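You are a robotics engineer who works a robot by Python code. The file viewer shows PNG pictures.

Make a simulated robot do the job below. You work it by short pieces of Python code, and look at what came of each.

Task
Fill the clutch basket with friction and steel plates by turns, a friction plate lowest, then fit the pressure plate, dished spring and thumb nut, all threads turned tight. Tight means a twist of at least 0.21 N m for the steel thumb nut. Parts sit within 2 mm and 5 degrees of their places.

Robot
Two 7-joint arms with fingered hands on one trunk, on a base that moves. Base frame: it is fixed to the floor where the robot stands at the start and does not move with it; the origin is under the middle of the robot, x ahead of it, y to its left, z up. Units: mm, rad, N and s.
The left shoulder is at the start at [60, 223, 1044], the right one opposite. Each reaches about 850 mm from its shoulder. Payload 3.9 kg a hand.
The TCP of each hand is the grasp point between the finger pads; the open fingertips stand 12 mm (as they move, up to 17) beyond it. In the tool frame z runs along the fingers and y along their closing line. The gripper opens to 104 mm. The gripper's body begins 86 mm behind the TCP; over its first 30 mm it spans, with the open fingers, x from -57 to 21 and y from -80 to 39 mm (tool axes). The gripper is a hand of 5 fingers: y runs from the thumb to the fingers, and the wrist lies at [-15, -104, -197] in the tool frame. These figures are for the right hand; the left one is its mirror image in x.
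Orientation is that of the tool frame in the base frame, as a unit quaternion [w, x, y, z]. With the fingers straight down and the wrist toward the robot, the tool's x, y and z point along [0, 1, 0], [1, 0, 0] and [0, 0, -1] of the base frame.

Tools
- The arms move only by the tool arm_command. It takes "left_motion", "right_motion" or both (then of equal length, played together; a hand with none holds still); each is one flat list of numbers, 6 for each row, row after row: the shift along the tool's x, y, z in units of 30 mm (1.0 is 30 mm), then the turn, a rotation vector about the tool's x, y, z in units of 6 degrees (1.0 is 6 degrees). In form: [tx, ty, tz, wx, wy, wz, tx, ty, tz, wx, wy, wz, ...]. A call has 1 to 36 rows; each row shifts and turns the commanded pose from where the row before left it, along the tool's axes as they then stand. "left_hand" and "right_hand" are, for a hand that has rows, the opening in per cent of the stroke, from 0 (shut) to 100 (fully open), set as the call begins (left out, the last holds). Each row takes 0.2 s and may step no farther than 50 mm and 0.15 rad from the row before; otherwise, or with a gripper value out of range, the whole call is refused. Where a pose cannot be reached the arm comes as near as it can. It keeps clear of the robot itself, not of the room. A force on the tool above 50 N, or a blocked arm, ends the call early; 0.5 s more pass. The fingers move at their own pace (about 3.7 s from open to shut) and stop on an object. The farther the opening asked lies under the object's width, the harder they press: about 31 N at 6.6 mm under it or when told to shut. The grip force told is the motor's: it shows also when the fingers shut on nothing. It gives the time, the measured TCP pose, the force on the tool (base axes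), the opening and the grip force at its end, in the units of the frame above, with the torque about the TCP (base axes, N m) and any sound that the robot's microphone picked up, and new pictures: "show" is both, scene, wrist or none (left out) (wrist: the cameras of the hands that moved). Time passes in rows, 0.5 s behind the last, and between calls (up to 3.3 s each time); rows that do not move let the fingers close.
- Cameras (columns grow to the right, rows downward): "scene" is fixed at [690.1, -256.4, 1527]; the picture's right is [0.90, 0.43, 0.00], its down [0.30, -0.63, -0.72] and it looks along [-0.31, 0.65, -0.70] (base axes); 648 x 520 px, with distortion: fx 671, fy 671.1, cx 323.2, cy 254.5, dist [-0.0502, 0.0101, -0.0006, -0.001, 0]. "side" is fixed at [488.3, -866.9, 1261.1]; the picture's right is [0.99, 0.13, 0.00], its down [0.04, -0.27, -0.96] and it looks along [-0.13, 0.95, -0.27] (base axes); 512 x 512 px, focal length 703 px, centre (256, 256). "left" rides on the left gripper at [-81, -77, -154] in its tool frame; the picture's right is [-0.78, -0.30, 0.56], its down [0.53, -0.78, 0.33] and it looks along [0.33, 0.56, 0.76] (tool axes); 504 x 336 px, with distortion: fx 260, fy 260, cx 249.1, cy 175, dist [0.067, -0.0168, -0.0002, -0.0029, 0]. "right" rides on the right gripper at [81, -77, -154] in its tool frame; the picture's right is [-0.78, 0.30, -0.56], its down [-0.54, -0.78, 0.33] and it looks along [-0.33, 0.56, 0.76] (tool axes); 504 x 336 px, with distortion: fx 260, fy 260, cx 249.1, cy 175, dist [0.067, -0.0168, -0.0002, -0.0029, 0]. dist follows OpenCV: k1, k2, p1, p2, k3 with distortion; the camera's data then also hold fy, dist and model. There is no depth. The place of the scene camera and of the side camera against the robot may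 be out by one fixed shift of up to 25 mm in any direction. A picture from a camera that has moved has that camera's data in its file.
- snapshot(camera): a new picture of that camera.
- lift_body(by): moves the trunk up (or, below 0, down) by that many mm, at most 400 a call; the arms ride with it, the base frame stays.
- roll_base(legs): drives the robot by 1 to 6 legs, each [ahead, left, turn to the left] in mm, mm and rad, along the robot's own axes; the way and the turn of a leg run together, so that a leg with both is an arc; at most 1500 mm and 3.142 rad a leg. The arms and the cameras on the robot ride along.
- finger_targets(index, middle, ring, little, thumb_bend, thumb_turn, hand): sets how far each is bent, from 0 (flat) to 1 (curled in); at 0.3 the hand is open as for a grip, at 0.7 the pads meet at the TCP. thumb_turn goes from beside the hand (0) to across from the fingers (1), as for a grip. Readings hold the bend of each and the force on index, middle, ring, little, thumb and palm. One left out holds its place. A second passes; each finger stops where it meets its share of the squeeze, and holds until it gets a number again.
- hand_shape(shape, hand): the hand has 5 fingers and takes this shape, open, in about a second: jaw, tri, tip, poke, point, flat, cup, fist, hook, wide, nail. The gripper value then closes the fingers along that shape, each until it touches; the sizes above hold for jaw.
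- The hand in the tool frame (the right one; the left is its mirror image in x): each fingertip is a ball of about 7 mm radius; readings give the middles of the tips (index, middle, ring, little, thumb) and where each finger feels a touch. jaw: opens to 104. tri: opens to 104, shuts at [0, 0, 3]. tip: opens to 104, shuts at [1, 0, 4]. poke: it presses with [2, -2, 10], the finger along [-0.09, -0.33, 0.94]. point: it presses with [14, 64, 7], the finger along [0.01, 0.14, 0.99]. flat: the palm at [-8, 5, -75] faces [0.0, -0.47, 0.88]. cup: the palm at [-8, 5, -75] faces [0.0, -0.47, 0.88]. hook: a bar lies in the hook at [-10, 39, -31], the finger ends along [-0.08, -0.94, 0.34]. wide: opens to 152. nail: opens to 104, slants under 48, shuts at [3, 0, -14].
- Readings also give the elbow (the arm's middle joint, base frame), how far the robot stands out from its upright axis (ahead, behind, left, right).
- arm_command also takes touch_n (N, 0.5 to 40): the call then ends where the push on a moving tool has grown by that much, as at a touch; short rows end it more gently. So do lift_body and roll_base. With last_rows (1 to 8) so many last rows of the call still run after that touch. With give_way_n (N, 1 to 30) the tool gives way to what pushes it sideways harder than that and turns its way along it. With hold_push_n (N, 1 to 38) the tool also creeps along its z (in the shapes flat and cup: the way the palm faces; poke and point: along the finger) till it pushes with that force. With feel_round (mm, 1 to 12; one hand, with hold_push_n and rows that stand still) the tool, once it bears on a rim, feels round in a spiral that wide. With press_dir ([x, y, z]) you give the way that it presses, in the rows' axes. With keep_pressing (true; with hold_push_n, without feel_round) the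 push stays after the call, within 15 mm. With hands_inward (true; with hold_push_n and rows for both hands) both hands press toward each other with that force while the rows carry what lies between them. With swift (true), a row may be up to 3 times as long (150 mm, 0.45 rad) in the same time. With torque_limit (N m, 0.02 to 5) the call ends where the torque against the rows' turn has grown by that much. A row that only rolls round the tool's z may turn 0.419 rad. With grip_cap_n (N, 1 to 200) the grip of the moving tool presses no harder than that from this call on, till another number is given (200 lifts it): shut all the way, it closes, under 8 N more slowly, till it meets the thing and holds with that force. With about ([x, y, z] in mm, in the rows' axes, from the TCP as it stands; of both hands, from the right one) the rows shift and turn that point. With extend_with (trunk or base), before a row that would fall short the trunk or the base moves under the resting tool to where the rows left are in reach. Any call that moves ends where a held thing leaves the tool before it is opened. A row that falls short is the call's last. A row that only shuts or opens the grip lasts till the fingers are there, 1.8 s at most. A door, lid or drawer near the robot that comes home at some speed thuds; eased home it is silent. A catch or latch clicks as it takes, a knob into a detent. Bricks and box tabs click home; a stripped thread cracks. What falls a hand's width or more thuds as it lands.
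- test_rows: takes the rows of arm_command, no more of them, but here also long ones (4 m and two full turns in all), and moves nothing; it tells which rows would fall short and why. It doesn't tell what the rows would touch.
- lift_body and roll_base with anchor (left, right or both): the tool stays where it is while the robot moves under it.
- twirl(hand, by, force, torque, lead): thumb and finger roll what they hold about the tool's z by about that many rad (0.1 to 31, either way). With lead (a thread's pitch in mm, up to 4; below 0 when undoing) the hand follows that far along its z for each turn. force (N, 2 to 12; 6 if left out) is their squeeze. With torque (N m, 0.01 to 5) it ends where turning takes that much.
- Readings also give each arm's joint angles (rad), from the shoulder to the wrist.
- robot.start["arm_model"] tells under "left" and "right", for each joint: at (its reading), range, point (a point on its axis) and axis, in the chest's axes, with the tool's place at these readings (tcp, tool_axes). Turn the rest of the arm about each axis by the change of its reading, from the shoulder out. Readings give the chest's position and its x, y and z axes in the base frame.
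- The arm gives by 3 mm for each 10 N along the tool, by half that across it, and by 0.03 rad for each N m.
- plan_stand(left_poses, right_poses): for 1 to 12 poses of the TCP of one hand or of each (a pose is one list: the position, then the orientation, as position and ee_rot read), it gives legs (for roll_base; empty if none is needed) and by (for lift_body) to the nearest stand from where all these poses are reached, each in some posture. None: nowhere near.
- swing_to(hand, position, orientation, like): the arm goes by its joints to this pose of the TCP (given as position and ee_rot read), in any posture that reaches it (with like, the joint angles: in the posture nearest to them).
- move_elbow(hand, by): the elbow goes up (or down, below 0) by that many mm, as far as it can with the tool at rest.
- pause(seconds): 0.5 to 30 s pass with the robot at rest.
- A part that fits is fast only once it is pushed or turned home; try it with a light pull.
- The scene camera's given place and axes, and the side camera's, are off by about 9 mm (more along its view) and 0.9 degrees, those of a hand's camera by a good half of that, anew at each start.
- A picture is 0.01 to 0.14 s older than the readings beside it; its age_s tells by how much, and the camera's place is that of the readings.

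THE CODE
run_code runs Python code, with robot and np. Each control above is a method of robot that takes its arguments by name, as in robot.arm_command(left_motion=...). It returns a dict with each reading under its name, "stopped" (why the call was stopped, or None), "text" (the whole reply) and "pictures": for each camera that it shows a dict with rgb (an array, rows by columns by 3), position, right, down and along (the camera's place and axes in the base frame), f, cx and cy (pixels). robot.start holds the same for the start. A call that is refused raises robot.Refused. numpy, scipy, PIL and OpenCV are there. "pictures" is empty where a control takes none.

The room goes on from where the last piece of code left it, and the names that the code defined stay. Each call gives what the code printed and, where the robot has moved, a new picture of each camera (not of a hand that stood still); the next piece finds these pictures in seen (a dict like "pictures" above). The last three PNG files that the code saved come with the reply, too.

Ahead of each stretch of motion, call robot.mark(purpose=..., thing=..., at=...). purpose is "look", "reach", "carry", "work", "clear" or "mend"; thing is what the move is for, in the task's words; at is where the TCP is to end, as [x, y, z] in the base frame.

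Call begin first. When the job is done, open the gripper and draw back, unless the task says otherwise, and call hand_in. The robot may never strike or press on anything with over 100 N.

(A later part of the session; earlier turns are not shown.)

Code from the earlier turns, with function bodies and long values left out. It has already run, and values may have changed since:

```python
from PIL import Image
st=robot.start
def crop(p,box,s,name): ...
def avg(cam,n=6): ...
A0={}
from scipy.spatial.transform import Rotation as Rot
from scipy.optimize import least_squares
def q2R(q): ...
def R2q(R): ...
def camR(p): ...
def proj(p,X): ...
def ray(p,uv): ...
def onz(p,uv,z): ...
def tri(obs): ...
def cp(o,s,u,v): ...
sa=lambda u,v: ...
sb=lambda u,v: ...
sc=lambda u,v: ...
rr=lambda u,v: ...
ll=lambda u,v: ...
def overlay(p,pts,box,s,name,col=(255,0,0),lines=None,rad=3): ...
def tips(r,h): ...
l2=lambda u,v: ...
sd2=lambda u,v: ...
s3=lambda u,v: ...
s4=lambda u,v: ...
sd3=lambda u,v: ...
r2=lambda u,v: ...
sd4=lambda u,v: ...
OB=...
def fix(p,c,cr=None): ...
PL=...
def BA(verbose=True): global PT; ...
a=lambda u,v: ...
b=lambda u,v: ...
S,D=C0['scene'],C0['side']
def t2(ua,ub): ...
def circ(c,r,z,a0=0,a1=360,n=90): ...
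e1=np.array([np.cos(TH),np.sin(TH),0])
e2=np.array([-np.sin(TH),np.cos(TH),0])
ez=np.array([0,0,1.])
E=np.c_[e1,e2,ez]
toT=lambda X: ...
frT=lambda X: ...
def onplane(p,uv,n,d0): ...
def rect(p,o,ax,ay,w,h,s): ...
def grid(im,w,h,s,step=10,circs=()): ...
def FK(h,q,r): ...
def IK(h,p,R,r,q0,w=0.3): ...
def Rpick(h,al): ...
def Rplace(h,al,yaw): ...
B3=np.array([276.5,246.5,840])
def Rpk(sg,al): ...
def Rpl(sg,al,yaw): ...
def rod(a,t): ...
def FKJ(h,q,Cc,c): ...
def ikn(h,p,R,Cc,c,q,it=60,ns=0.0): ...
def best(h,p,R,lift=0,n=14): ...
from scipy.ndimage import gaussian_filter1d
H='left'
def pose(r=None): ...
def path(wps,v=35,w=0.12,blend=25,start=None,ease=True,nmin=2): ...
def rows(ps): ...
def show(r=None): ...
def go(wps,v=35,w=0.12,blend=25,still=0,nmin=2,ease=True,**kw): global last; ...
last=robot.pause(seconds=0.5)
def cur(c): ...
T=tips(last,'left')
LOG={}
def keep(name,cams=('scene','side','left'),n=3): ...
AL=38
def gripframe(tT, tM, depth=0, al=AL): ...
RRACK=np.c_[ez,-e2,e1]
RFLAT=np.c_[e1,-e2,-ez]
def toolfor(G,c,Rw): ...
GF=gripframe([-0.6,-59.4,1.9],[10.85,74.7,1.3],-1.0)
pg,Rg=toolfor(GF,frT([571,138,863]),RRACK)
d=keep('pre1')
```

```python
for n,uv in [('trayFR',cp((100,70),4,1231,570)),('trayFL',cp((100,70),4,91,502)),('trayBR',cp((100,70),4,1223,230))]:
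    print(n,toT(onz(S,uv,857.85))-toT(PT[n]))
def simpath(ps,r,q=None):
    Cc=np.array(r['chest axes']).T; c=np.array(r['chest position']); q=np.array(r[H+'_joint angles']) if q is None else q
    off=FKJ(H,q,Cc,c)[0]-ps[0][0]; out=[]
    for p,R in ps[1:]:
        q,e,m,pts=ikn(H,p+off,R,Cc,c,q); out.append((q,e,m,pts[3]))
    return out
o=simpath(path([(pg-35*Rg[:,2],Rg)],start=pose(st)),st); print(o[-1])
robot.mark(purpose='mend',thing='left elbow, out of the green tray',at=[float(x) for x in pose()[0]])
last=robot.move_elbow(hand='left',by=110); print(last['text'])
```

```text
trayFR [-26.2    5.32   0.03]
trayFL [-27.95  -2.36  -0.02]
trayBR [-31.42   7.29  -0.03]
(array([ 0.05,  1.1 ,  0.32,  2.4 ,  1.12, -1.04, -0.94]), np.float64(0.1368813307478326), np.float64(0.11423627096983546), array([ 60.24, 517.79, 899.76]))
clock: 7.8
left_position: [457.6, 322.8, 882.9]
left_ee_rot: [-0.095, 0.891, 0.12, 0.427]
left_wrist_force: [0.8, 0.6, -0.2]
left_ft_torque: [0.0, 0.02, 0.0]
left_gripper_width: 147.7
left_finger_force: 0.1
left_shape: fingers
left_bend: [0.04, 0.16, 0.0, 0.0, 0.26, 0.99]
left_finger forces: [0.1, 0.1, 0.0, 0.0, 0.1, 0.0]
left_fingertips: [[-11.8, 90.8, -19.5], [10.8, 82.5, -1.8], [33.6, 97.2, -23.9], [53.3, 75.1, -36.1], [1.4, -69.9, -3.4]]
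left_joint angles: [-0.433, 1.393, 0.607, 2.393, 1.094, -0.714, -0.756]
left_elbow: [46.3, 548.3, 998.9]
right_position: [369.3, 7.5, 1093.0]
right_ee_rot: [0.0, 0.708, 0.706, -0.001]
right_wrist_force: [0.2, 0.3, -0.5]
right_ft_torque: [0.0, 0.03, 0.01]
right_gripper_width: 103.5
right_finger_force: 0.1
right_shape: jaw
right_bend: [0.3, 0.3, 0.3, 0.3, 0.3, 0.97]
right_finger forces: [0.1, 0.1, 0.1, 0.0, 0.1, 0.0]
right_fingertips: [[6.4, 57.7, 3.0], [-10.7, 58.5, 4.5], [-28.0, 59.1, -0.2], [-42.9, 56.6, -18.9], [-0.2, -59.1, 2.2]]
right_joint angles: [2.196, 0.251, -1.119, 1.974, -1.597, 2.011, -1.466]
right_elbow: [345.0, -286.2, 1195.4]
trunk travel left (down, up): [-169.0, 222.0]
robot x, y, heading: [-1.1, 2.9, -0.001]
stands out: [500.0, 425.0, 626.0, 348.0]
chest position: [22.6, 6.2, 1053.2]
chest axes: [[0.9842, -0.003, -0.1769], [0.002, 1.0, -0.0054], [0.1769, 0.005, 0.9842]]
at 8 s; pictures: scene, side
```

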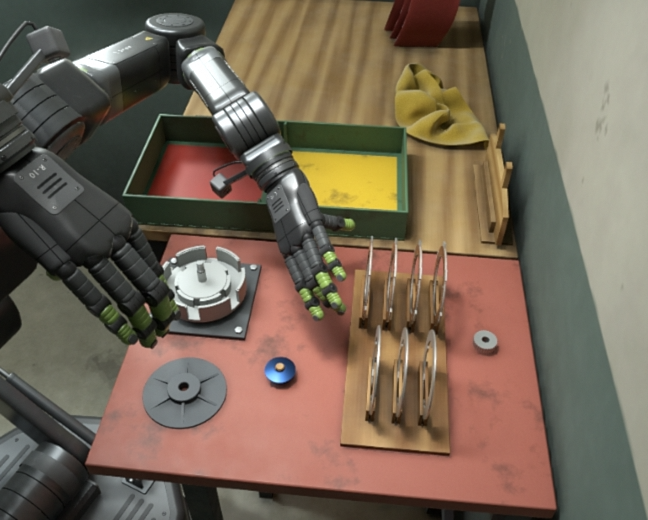

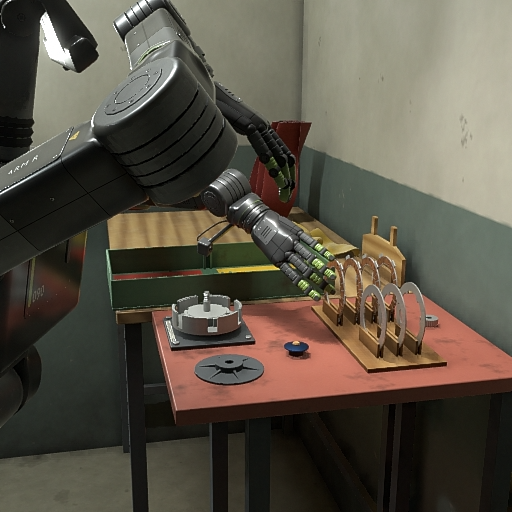

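```python
FP=[frT([571.2+32.2*i,138,863]) for i in range(4)]; SP=[frT([587+32.1*i,-6,862]) for i in range(3)]
order=[FP[0],SP[0],FP[1],SP[1],FP[2],SP[2],FP[3]]
q=np.array(last['left_joint angles']); s0=pose()
for c in order:
    p,R=toolfor(GF,c,RRACK); pb,Rb=toolfor(GF,B3,RFLAT)
    for n,w in [('in',[(p-35*R[:,2],R),(p,R)] if c is FP[0] else [(pb+[0,0,70],Rb),(p-35*R[:,2],R),(p,R)]),('out',[(p+[0,0,50],R),(pb+[0,0,80],Rb),(pb,Rb)])]:
        ps=path(w,start=s0); o=simpath(ps,last,q); q=o[-1][0]; s0=ps[-1]
        print(n,q,'minz',min(x[3][2] for x in o).round(),'margin',min(x[2] for x in o).round(2),o[-1][3])
d=LOG['pre1']; Lc=fix(d['left'],'left')
T=tips(d['r'],'left')
overlay(fix(d['scene'],'scene'),T,(280,200,460,345),8,'a.png')
overlay(fix(d['side'],'side'),T,(280,235,440,375),8,'b.png')
overlay(Lc,np.r_[T,[PT[k] for k in ['rFL','rBL','peg']]],(180,0,410,336),5,'c.png')
```

```text
in [-0.45  1.51  0.49  2.29  1.02 -0.55 -0.68] minz 1013.0 margin 0.17 [  68.32  550.35 1028.95]
out [-0.62  1.75  0.52  2.08  2.53 -1.19 -0.81] minz 1028.0 margin 0.22 [ 120.21  543.22 1081.95]
in [-0.89  2.18  0.8   2.2   0.41 -0.62  0.36] minz 1081.0 margin 0.2 [ 240.71  482.17 1132.13]
out [-0.48  1.82  0.33  2.08  2.6  -1.15 -0.88] minz 1103.0 margin 0.23 [ 126.53  538.83 1103.43]
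in [-0.26  1.73  0.2   2.17  0.98 -0.35 -0.53] minz 1018.0 margin 0.23 [ 100.23  545.68 1088.12]
out [-0.4   1.9   0.19  2.08  2.68 -1.11 -0.97] minz 1092.0 margin 0.13 [ 135.37  531.26 1128.35]
in [-0.58  2.57  0.27  2.09  2.86  0.47 -1.76] minz 1130.0 margin 0.0 [ 263.64  396.22 1235.42]
out [-0.33  2.    0.06  2.06  2.79 -1.09 -1.1 ] minz 1156.0 margin 0.0 [ 143.13  520.47 1156.03]
in [-0.3   2.25 -0.09  2.04  2.    0.24 -1.22] minz 1160.0 margin 0.01 [ 171.06  478.31 1219.26]
out [-0.35  1.93  0.12  2.07  2.73 -1.11 -1.03] minz 1140.0 margin 0.07 [ 135.59  528.02 1139.55]
in [-0.62  2.56  0.3   1.96  2.85  0.36 -1.76] minz 1143.0 margin 0.0 [ 270.74  397.2  1226.46]
out [-0.33  1.99  0.06  2.07  2.79 -1.09 -1.1 ] minz 1156.0 margin 0.0 [ 142.61  520.64 1155.97]
in [-0.41  2.11  0.12  1.91  2.    0.05 -1.31] minz 1160.0 margin 0.01 [ 169.1   503.04 1176.96]
out [-0.34  1.94  0.11  2.07  2.73 -1.11 -1.03] minz 1141.0 margin 0.07 [ 135.52  527.7  1140.64]
at 8 s; pictures: a.png, b.png, c.png
```

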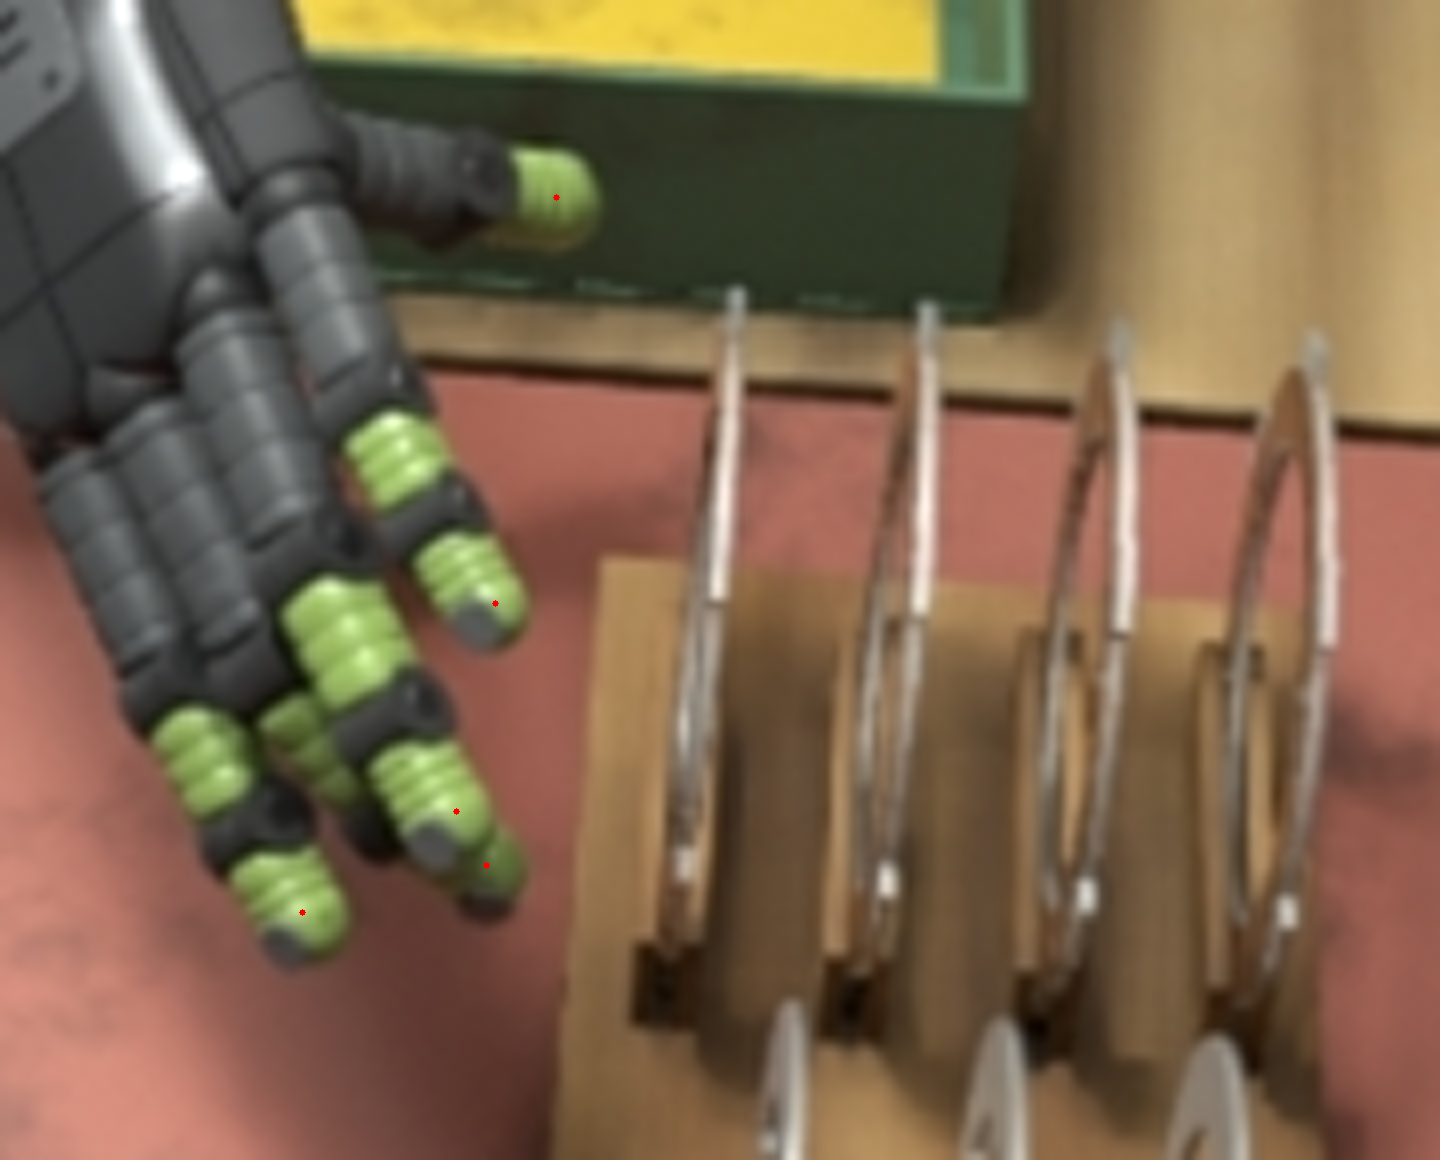

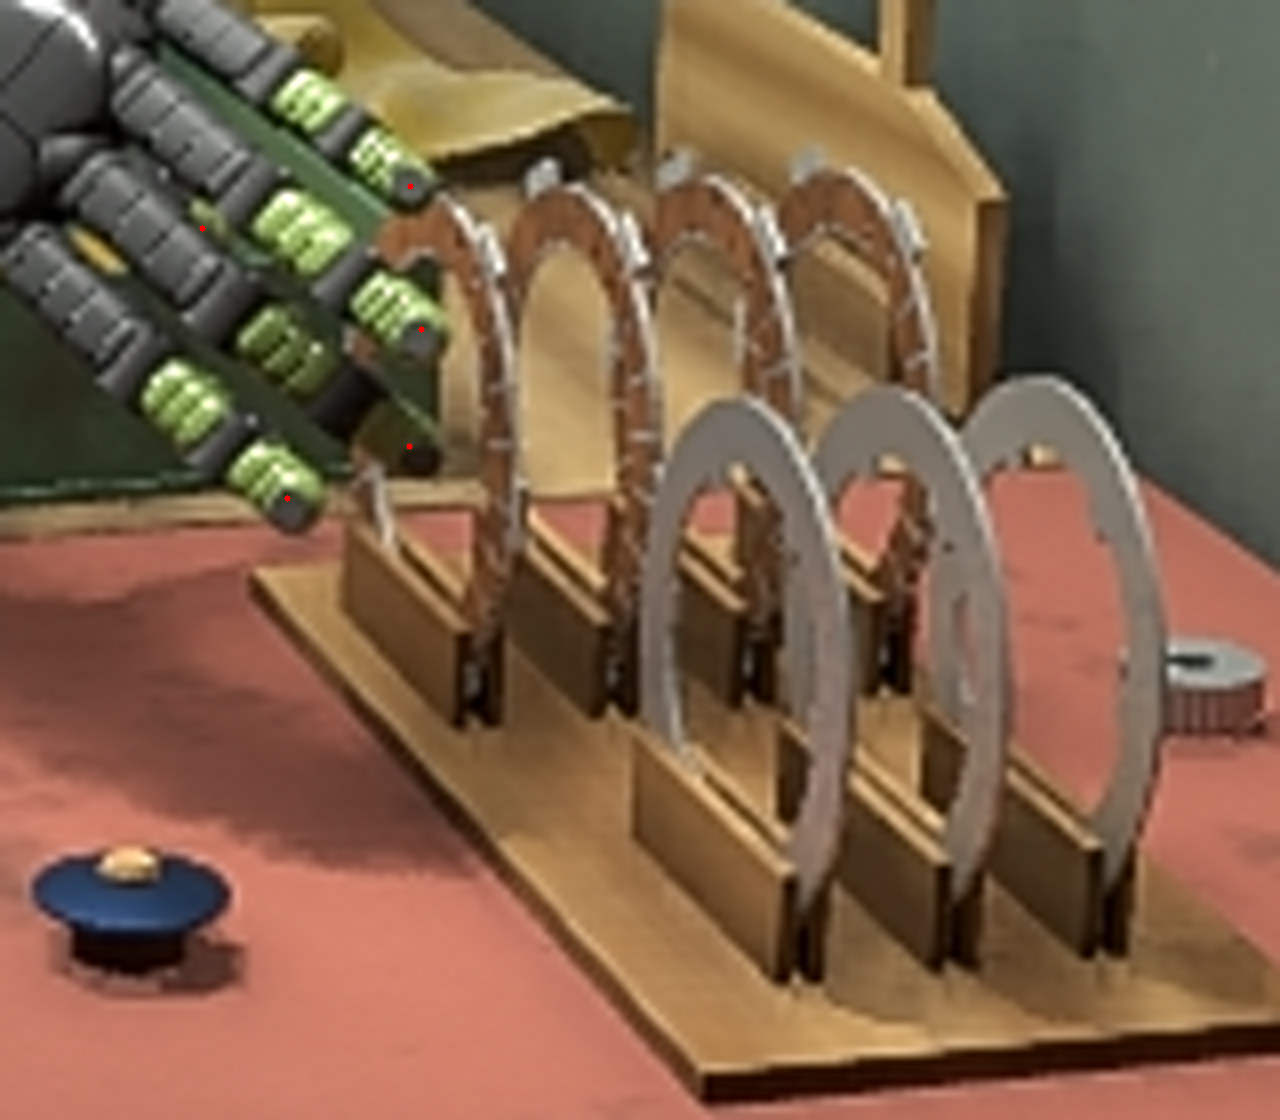

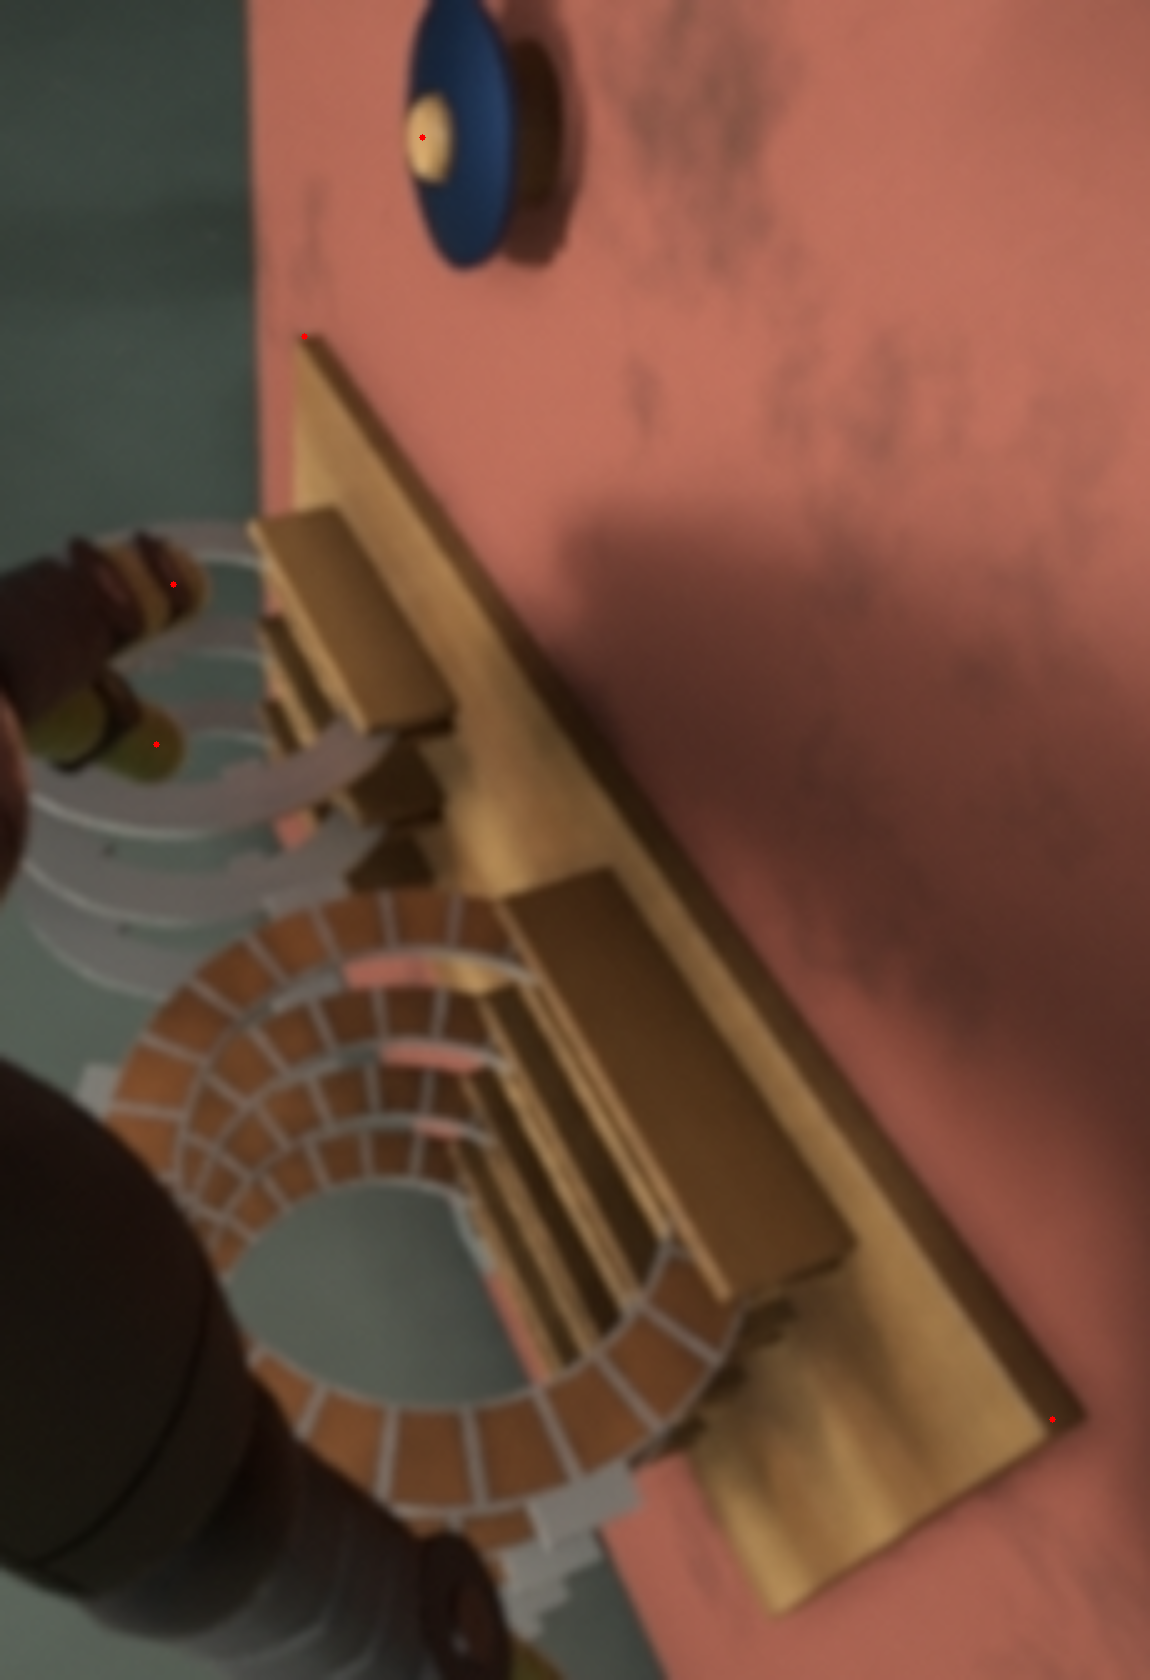

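```python
d=LOG['pre1']; l3=lambda u,v:cp((180,0),5,u,v); d5=lambda u,v:cp((280,235),8,u,v); s5=lambda u,v:cp((280,200),8,u,v)
for n,uv in [('rFL',l3(300,337)),('rBL',l3(1047,1432)),('rBR',l3(778,1615)),('peg',l3(423,138)),('Ftn',l3(502,903)),('Fbn',l3(610,867)),('Ftf',l3(733,1298)),('Fbf',l3(857,1248)),('Stn',l3(253,521)),('Sbn',l3(335,505)),('Stf',l3(366,730)),('Sbf',l3(457,712))]: OB.append(('left',d['left'],n,uv,0.7))
for n,uv in [('Ftn',d5(459,632)),('Fbn',d5(455,727)),('Ftf',d5(345,515)),('Fbf',d5(343,607)),('Stn',d5(783,878)),('Sbn',d5(778,982)),('Stf',d5(633,735)),('Sbf',d5(632,833))]: OB.append(('side',d['side'],n,uv,0.5))
for n,uv in [('Ftn',s5(636,943)),('Fbn',s5(632,1024)),('Stn',sb(205,930)),('Sbn',sb(202,978))]: OB.append(('scene',d['scene'],n,uv,0.5))
for n,uv in [('Stf',rr(293,378)),('Sbf',rr(293,406)),('Stn',rr(519,452)),('Sbn',rr(513,476)),('Ftn',rr(52,338)),('Fbn',rr(55,371))]: OB.append(('right',A0['right'],n,uv,0.7))
OB.append(('left',A0['left'],'rBR',ll(108,922),0.7))
T=tips(d['r'],'left')
OB+=[('scene',d['scene'],T[4],s5(552,198),0.7),('scene',d['scene'],T[1],s5(481,867),0.7),('scene',d['scene'],T[0],s5(298,915),0.7),('scene',d['scene'],T[3],s5(485,603),1),
('side',d['side'],T[1],d5(410,444),0.7),('side',d['side'],T[0],d5(288,497),0.7),('left',d['left'],T[1],l3(152,747),1),('left',d['left'],T[0],l3(176,580),1)]
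PL[1]+=['rBR','Fbn','Fbf','Sbn','Sbf']; PL.append(['Ftn','Ftf','Stn','Stf'])
BA(False)
for n in ['stud','rFL','rBL','rBR','rFR','Ftn','Ftf','Fbn','Fbf','Stn','Stf','Sbn','Sbf','nut','peg','pp','tFL','bFR','bBR']: print(n,toT(PT[n]))
S=fix(A0['scene'],'scene');D=fix(A0['side'],'side'); Lc=fix(d['left'],'left')
o=frT([569.5,138,863])
Image.fromarray(grid(rect(Lc,o,-e2,ez,140,140,8),140,140,8,circs=(54,42,60))).save('a.png')
o=frT([586,-6,862])
Image.fromarray(np.hstack([grid(rect(p,o,-e2,ez,140,140,6),140,140,6,circs=(53,39.5,35)) for p in [Lc,fix(A0['right'],'right')]])).save('b.png')
```

```text
scene [ 1.47 13.29 -1.52 -5.87 12.07 -6.5 ] [1.86 1.8  1.62 2.12 2.16 1.68]
side [11.71 10.53 -0.61  2.3   7.26 -6.35] [2.27 1.85 2.64 1.53 1.92 1.6 ]
left [-1.11 -1.25  7.19 -3.48  4.01 -4.46] [0.89 0.79 0.82 2.62 2.77 2.18]
right [ 2.02 -2.16 -3.85 -4.69 -4.34  4.11] [1.08 1.05 1.43 2.78 3.12 2.29]
shift [ 8.36 -5.68 -8.68] rms 0.6212511368902335
big 71 left Ftn [-0.23 -1.57]
stud [345.15 137.45 873.46]
rFL [554.47 -78.52 808.48]
rBL [554.96 210.15 808.65]
rBR [682.07 209.45 808.73]
rFR [683.65 -77.99 808.73]
Ftn [566.42  97.66 831.92]
Ftf [566.87 178.12 831.97]
Fbn [566.65  98.56 809.04]
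Fbf [567.72 177.77 809.03]
Stn [582.   -45.82 832.  ]
Stf [582.06  33.5  831.99]
Sbn [582.57 -45.42 809.16]
Sbf [583.66  33.67 809.06]
nut [736.05  90.71 815.79]
peg [469.46  16.55 820.56]
pp [353.37 -21.94 814.3 ]
tFL [ 260.64 -129.95  798.32]
bFR [414.48  68.52 805.94]
bBR [414.14 206.84 805.95]
at 8 s; pictures: a.png, b.png
```

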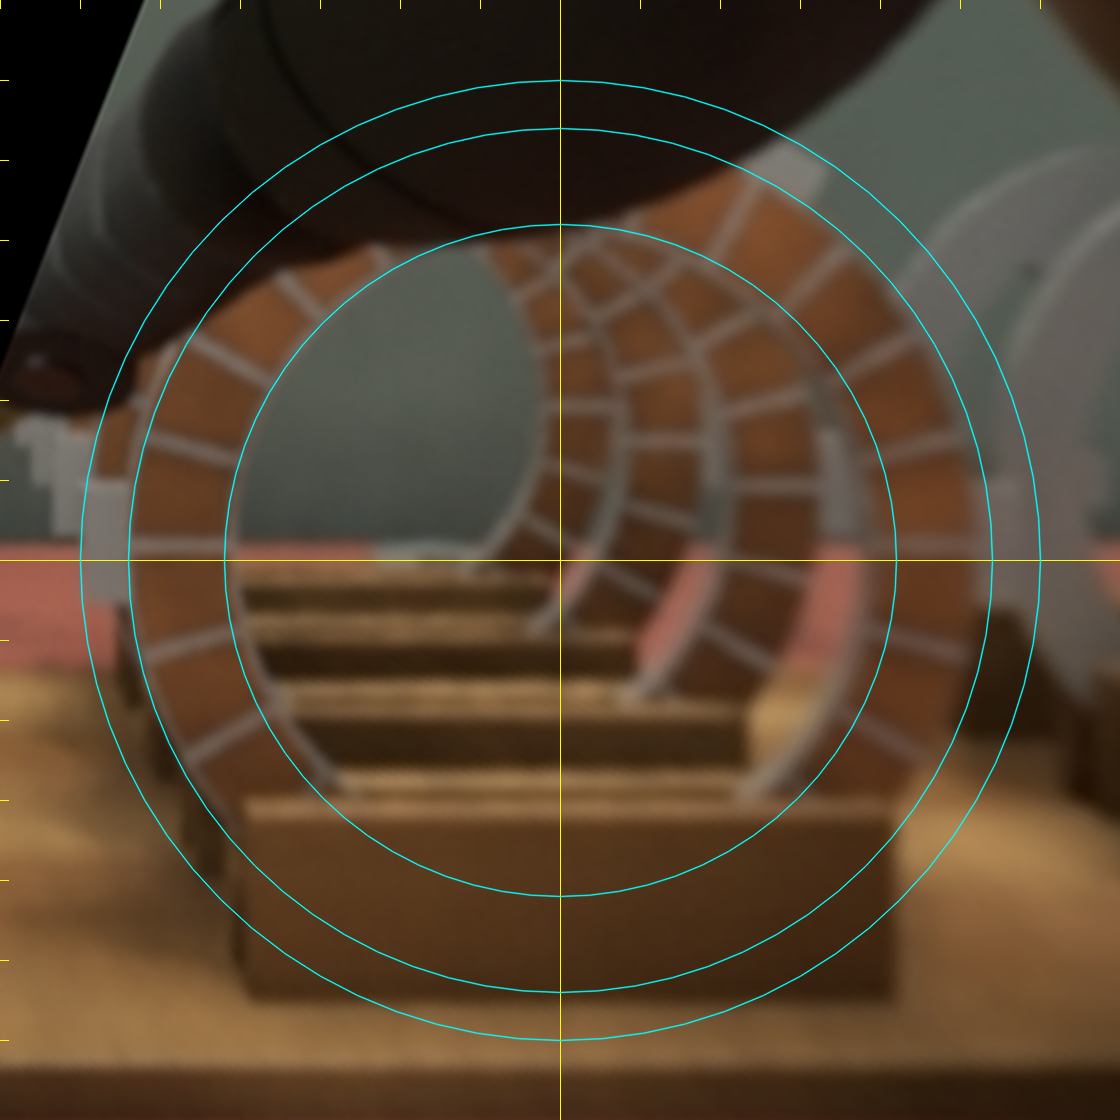

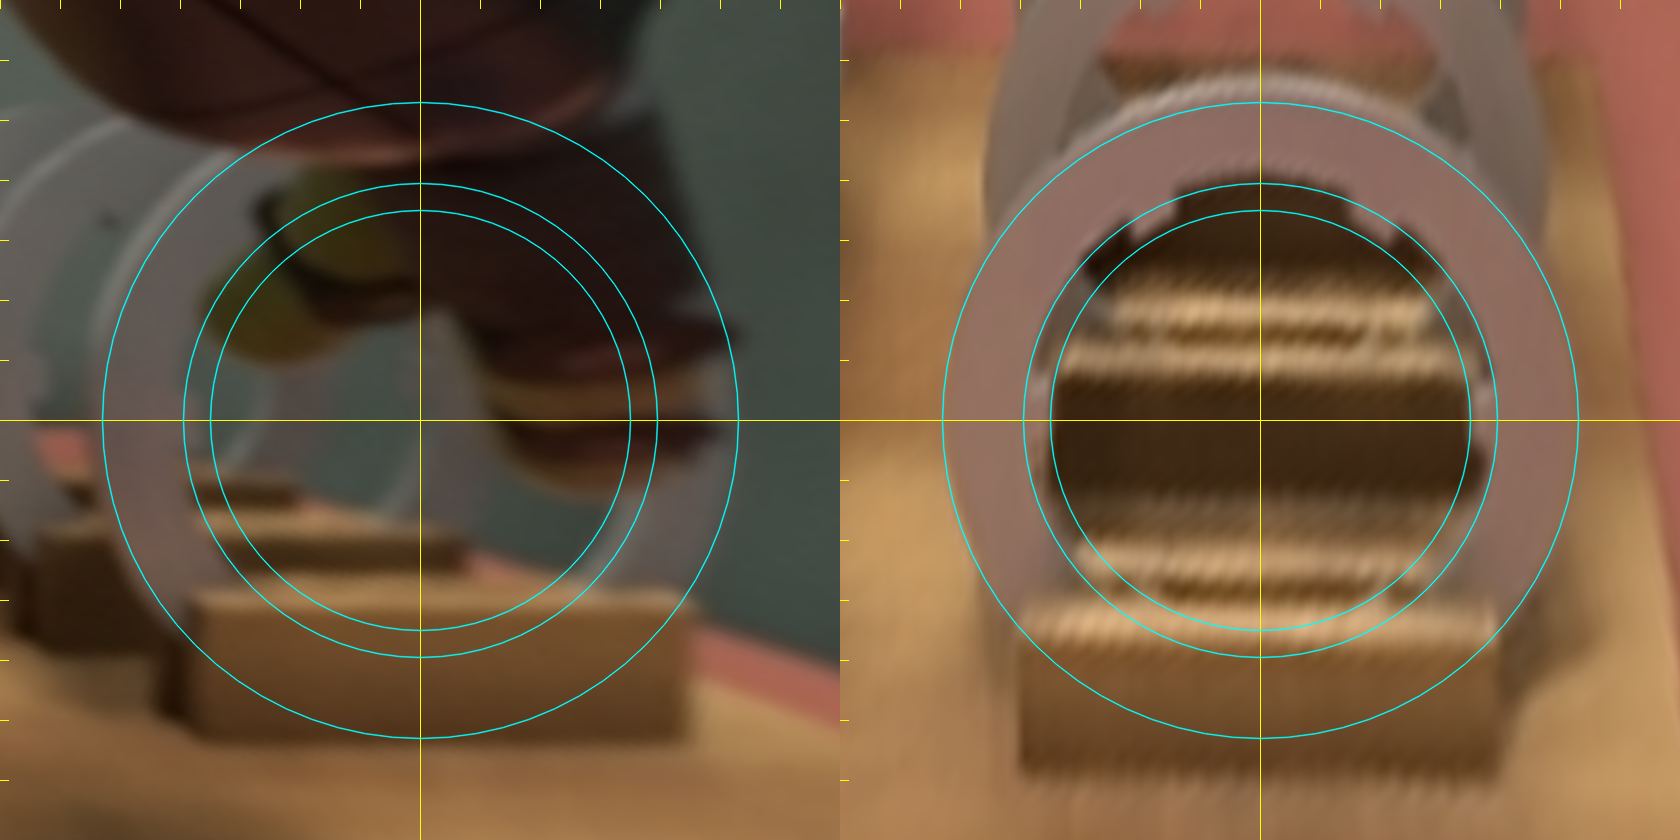

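```python
from scipy.ndimage import map_coordinates, gaussian_filter
def samp(im,uv): return map_coordinates(im,[uv[...,1],uv[...,0]],order=1,mode='constant',cval=np.nan)
def orange(p):
    f=p['rgb'].astype(float); return (f[...,0]-f[...,2])/(f.sum(2)+30)
def ringlines(kind,z=0):
    if kind=='F':
        L=[circ([0,0],53.3,z),circ([0,0],41.3,z)]; a0,a1,w=52.8,59.5,7.5
    else:
        L=[circ([0,0],53.3,z),circ([0,0],39.0,z)]; a0,a1,w=38.7,35.3,4.5
    for k in range(6):
        t=np.radians(90+60*k); u=np.array([np.cos(t),np.sin(t),0]); v=np.array([-u[1],u[0],0]); o=np.array([0,0,z])
        L.append(np.array([o+a0*u-w*v,o+a1*u-w*v,o+a1*u+w*v,o+a0*u+w*v]))
    return L
def W(L,c,R): return [c+l@R.T for l in L]
def fitF(p,c,R,RO=52.8,RI=41.8,freeR=False,rng0=4.0,prior=None):
    im=orange(p); zf=-1.6; c=np.array(c,float)
    for it,rg in enumerate([rng0,3,2,1.5]):
        ms=[]; s=np.arange(-rg,rg+.01,0.1)
        for k in range(24):
            t=np.radians(15*k); u=np.array([np.cos(t),np.sin(t),0]); v=np.array([-u[1],u[0],0])
            for r in (44,47.3,50.5):
                X=r*u+[0,0,zf]; g=lambda ds:samp(im,proj(p,c+(X+np.outer(s+ds,v))@R.T))
                a,b_,c_=g(-2),g(0),g(2); sc_=(a+c_)/2-b_
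                if np.isnan(sc_).any(): continue
                i=np.argmax(gaussian_filter1d(sc_,3))
                if 0<i<len(s)-1 and min(a[i],c_[i])>0.14 and min(a[i],c_[i])-b_[i]>0.04: ms.append((0,v,proj(p,c+R@(X+s[i]*v))[0]))
            for dt in (5,10):
                t2_=t+np.radians(dt); u2=np.array([np.cos(t2_),np.sin(t2_),0])
                for ty,r,sg in ((1,RO,1),(2,RI,-1)):
                    X=r*u2+[0,0,zf]; g=lambda ds:samp(im,proj(p,c+(X+np.outer(s+ds,u2))@R.T))
                    a,b_=g(-0.8*sg),g(0.8*sg); sc_=a-b_
                    if np.isnan(sc_).any(): continue
                    i=np.argmax(gaussian_filter1d(sc_,3))
                    if 0<i<len(s)-1 and a[i]>0.13 and sc_[i]>0.06: ms.append((ty,u2,proj(p,c+R@(X+s[i]*u2))[0]))
        ty=np.array([m[0] for m in ms]); V=np.array([m[1] for m in ms]); dd=ray(p,np.array([m[2] for m in ms]))
        def f(x):
            c2=c+x[:3]; R2=R@Rot.from_rotvec(x[3:6]/50).as_matrix(); o=R2.T@(p['position']-c2); dl=dd@R2
            X=o+dl*((zf-o[2])/dl[:,2])[:,None]; rr_=np.hypot(X[:,0],X[:,1])
            e=np.where(ty==0,(X*V).sum(1),np.where(ty==1,rr_-RO+x[6],rr_-RI-x[6]))
            return np.r_[e,x[6]*0.3]
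        so=least_squares(f,np.zeros(7),loss='cauchy',f_scale=0.25); c=c+so.x[:3]; R=R@Rot.from_rotvec(so.x[3:6]/50).as_matrix()
    print('  fitF n',np.bincount(ty),'med',np.median(np.abs(so.fun)).round(2),'shrink',so.x[6].round(2))
    return c,R
def rv(R,R0): return np.degrees(Rot.from_matrix(R@R0.T).as_rotvec())@E
c,R=fitF(Lc,frT([572,138,865]),RRACK); print(toT(c),rv(R,RRACK))
overlay(Lc,None,(180,160,340,336),6,'a.png',lines=W(ringlines('F',-1.6),c,R))
L=[]
for i in range(4): L+=W(ringlines('F')[:1]+ringlines('F')[2:],frT([572.2+32.1*i,138,865]),RRACK)
for i in range(3): L+=W(ringlines('S')[:1],frT([587.8+32.1*i,-6,862.3]),RRACK)
overlay(S,None,(345,230,465,435),7,'b.png',lines=L)
overlay(D,None,(310,245,440,370),9,'c.png',lines=L)
```

```text
fitF n [41 22 37] med 0.09 shrink -0.19
[574.02 137.53 863.95] [-0.13  1.74 -0.44]
at 8 s; pictures: a.png, b.png, c.png
```

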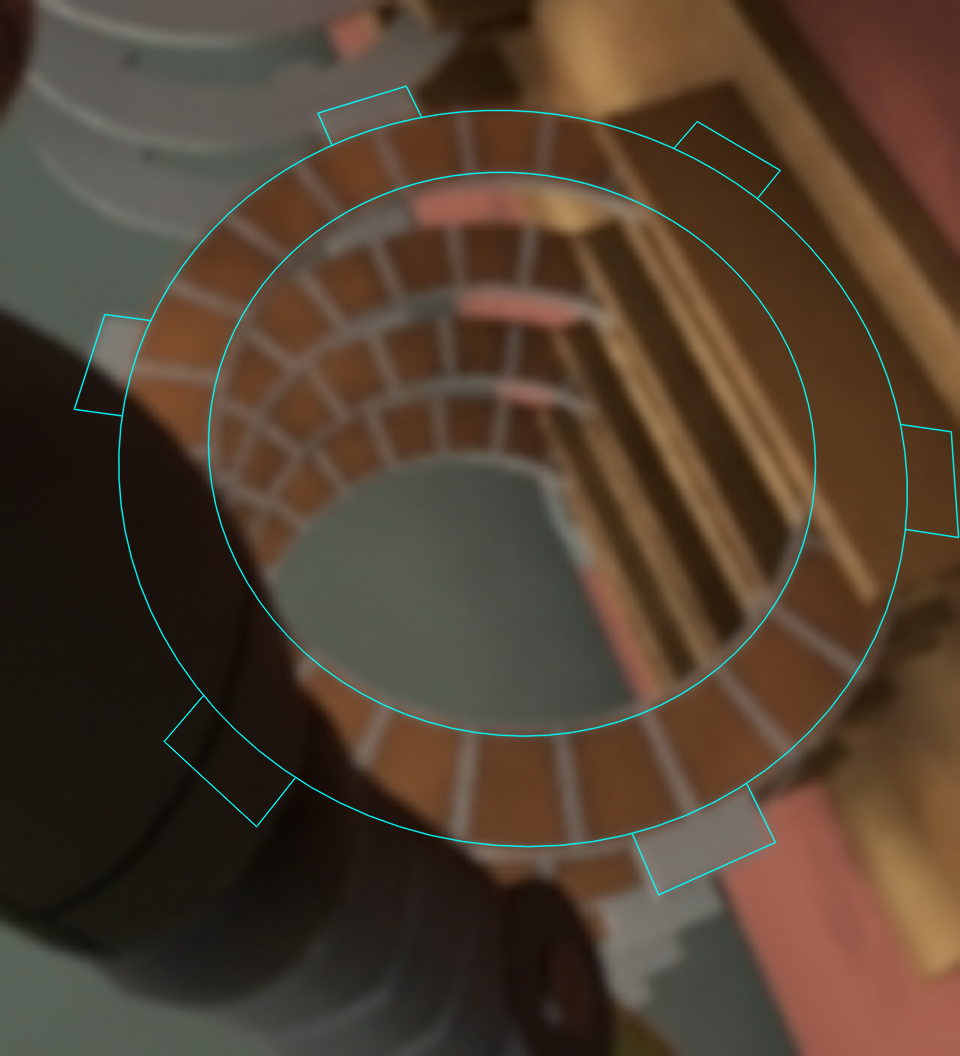

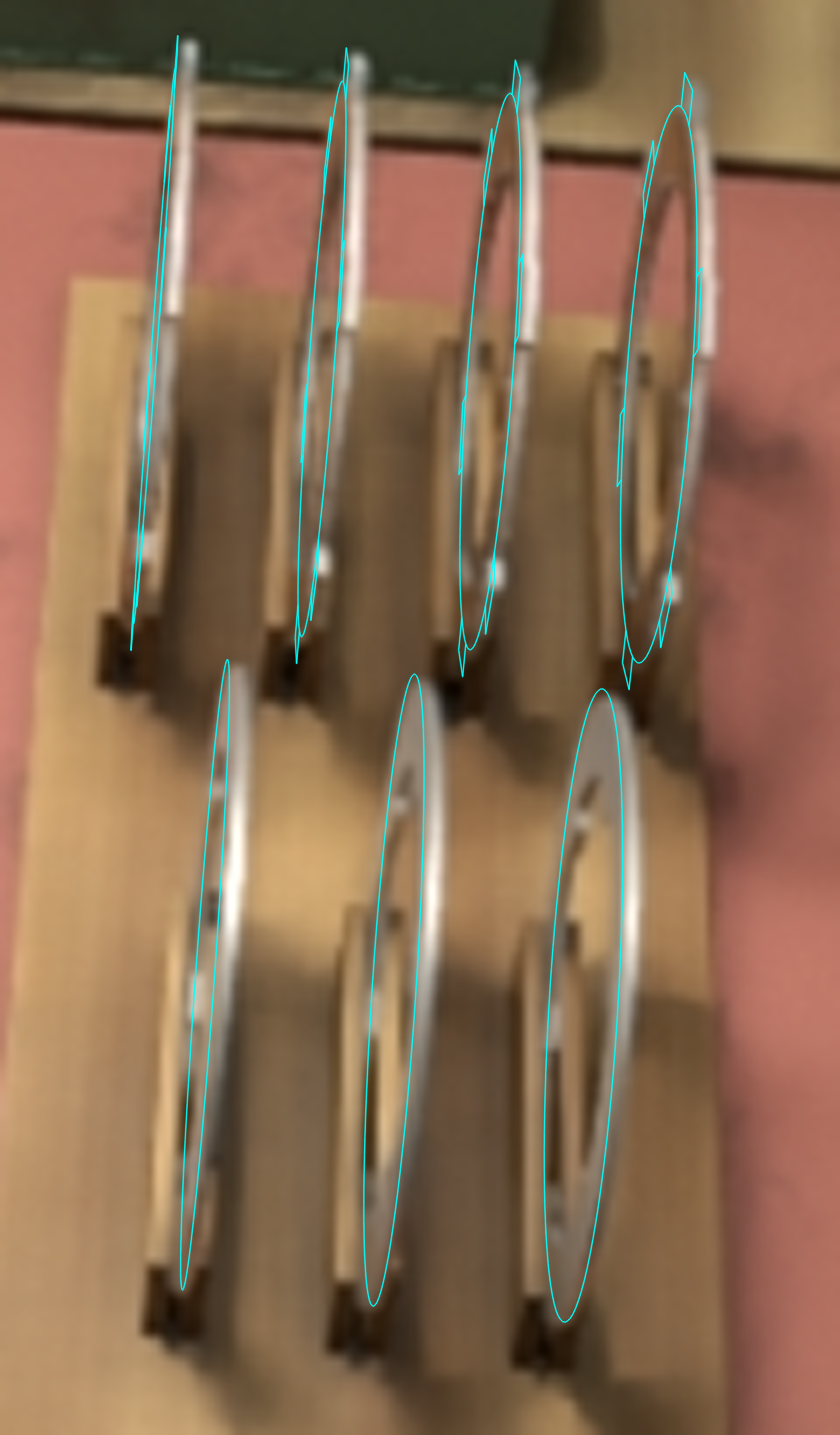

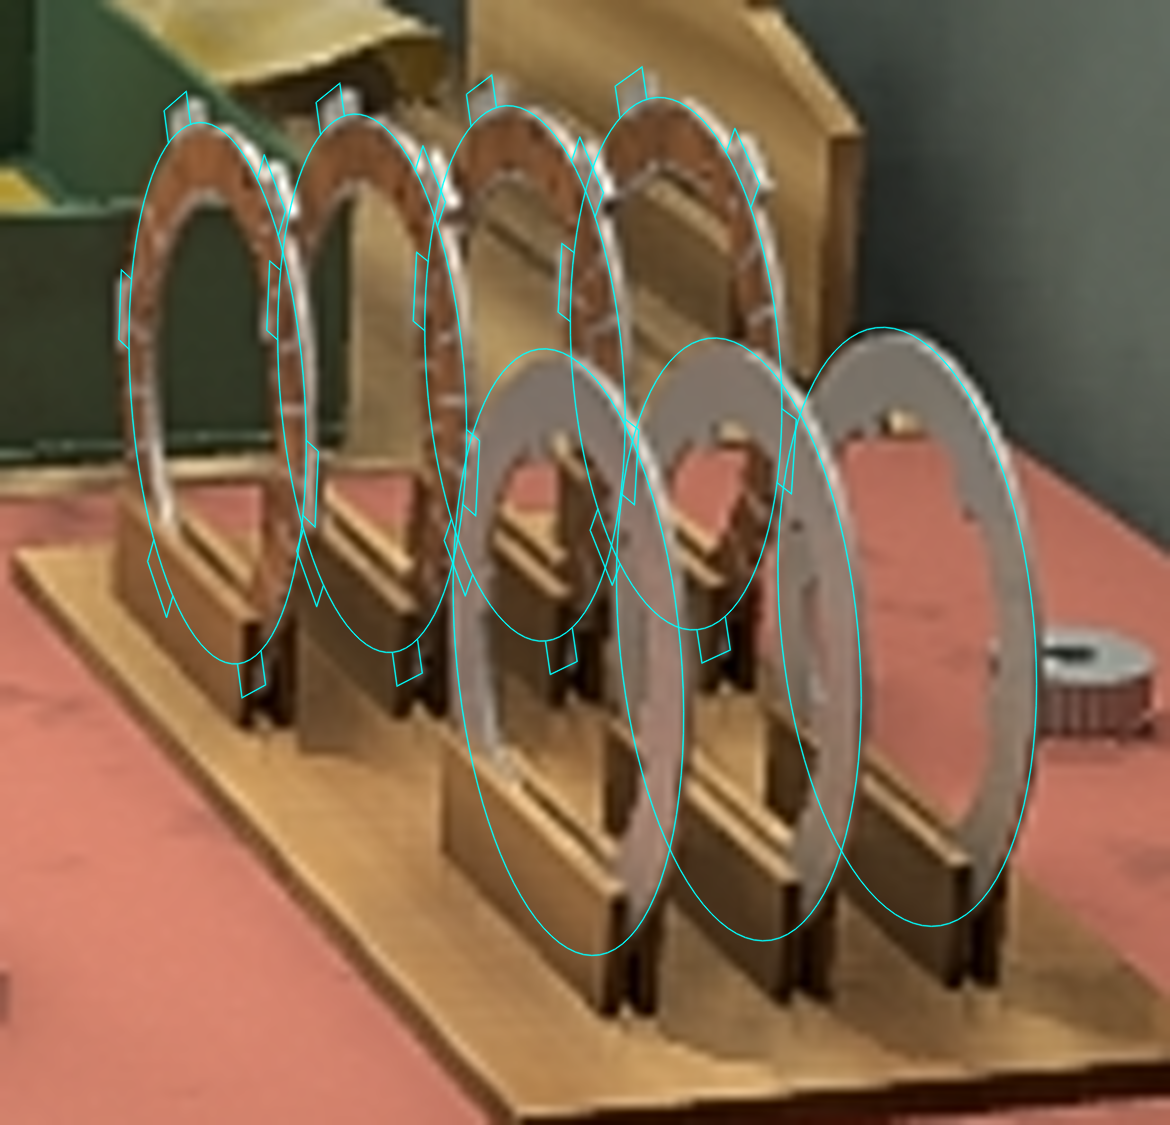

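```python
def extra(r):
    for l in r['text'].split('\n'):
        if not l.startswith(('left_','right_','clock','trunk travel','robot x','stands out','chest','left joints allow','right joints allow')): print('   >>',l)
        elif 'touch' in l: print('   >>',l)
def show(r=None):
    r=r or last; p,R=pose(r)
    print('t',r.get('clock'),'stop',r['stopped'],'| p',p,'T',toT(p),'F',r[H+'_wrist_force'],r.get(H+'_mean force',''),'M',r[H+'_ft_torque'],'w',r[H+'_gripper_width'],'ff',r[H+'_finger forces']); extra(r)
def go(wps,v=35,w=0.12,blend=25,still=0,nmin=2,ease=True,minz=960,**kw):
    global last
    ps=path(wps,v,w,blend,nmin=nmin,ease=ease); o=simpath(ps,last)
    mz=min(x[3][2] for x in o); me=max(x[1] for x in o)
    assert mz>minz and me<1.5,('elbow/reach',mz,me)
    rw=rows(ps)+[0.]*6*still
    last=robot.arm_command(**{H+'_motion':rw},**kw); show()
    p,R=pose(); print('   rows',len(rw)//6,'errT',toT(p-wps[-1][0]),rv(R,wps[-1][1]),'q',np.array(last[H+'_joint angles']),'elbow',last[H+'_elbow'],'pred',o[-1][3].round())
    return last
def fingers(**kw):
    global last
    last=robot.finger_targets(hand=H,**kw); show(); print('   bend',last[H+'_bend'],'tips',last[H+'_fingertips'],'grip',last[H+'_finger_force'])
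lean=lambda a:Rot.from_rotvec(e2*np.radians(a)).as_matrix()@RRACK
FP=[frT([573.7+32.1*i,137.6,864.1]) for i in range(4)]; SP=[frT([589.3+32.1*i,-6.2,862]) for i in range(3)]
GF=gripframe([-0.6,-59.4,1.9],[10.85,74.2,1.4],-1.0)
pg,Rg=toolfor(GF,FP[0],lean(1.7))
robot.mark(purpose='reach',thing='friction plate',at=[float(x) for x in pg])
go([(pg,Rg)],v=15)
print(toT(tips(last,H)))
d=keep('at1'); Lc=fix(d['left'],'left')
c,R=fitF(Lc,FP[0],lean(1.7)); print(toT(c),rv(R,RRACK))
T=tips(last,H)
overlay(fix(d['scene'],'scene'),T,(290,210,460,355),8,'a.png')
overlay(Lc,T,(150,100,400,336),5,'b.png',lines=W(ringlines('F',-1.6),c,R))
```

```text
t 9.0 stop None | p [487.7 332.1 859.9] T [571.87 145.27 859.9 ] F [0.2, -0.7, 0.6]  M [0.01, 0.01, 0.03] w 147.7 ff [0.1, 0.0, 0.1, 0.1, 0.0, 0.1]
   rows 4 errT [ 1.32 -0.14 -1.8 ] [ 0.2  -0.35 -0.1 ] q [-0.44  1.54  0.49  2.27  1.07 -0.55 -0.69] elbow [74.6, 551.9, 1034.1] pred [  74.  550. 1037.]
[[544.52  55.8  856.65]
 [572.93  62.13 863.43]
 [569.46  45.35 893.94]
 [573.65  65.55 918.43]
 [573.84 214.75 868.16]]
  fitF n [31 18 27] med 0.09 shrink -0.25
[575.53 137.42 863.43] [-0.08  1.86 -0.16]
at 9 s; pictures: scene, left, side, a.png, b.png
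```

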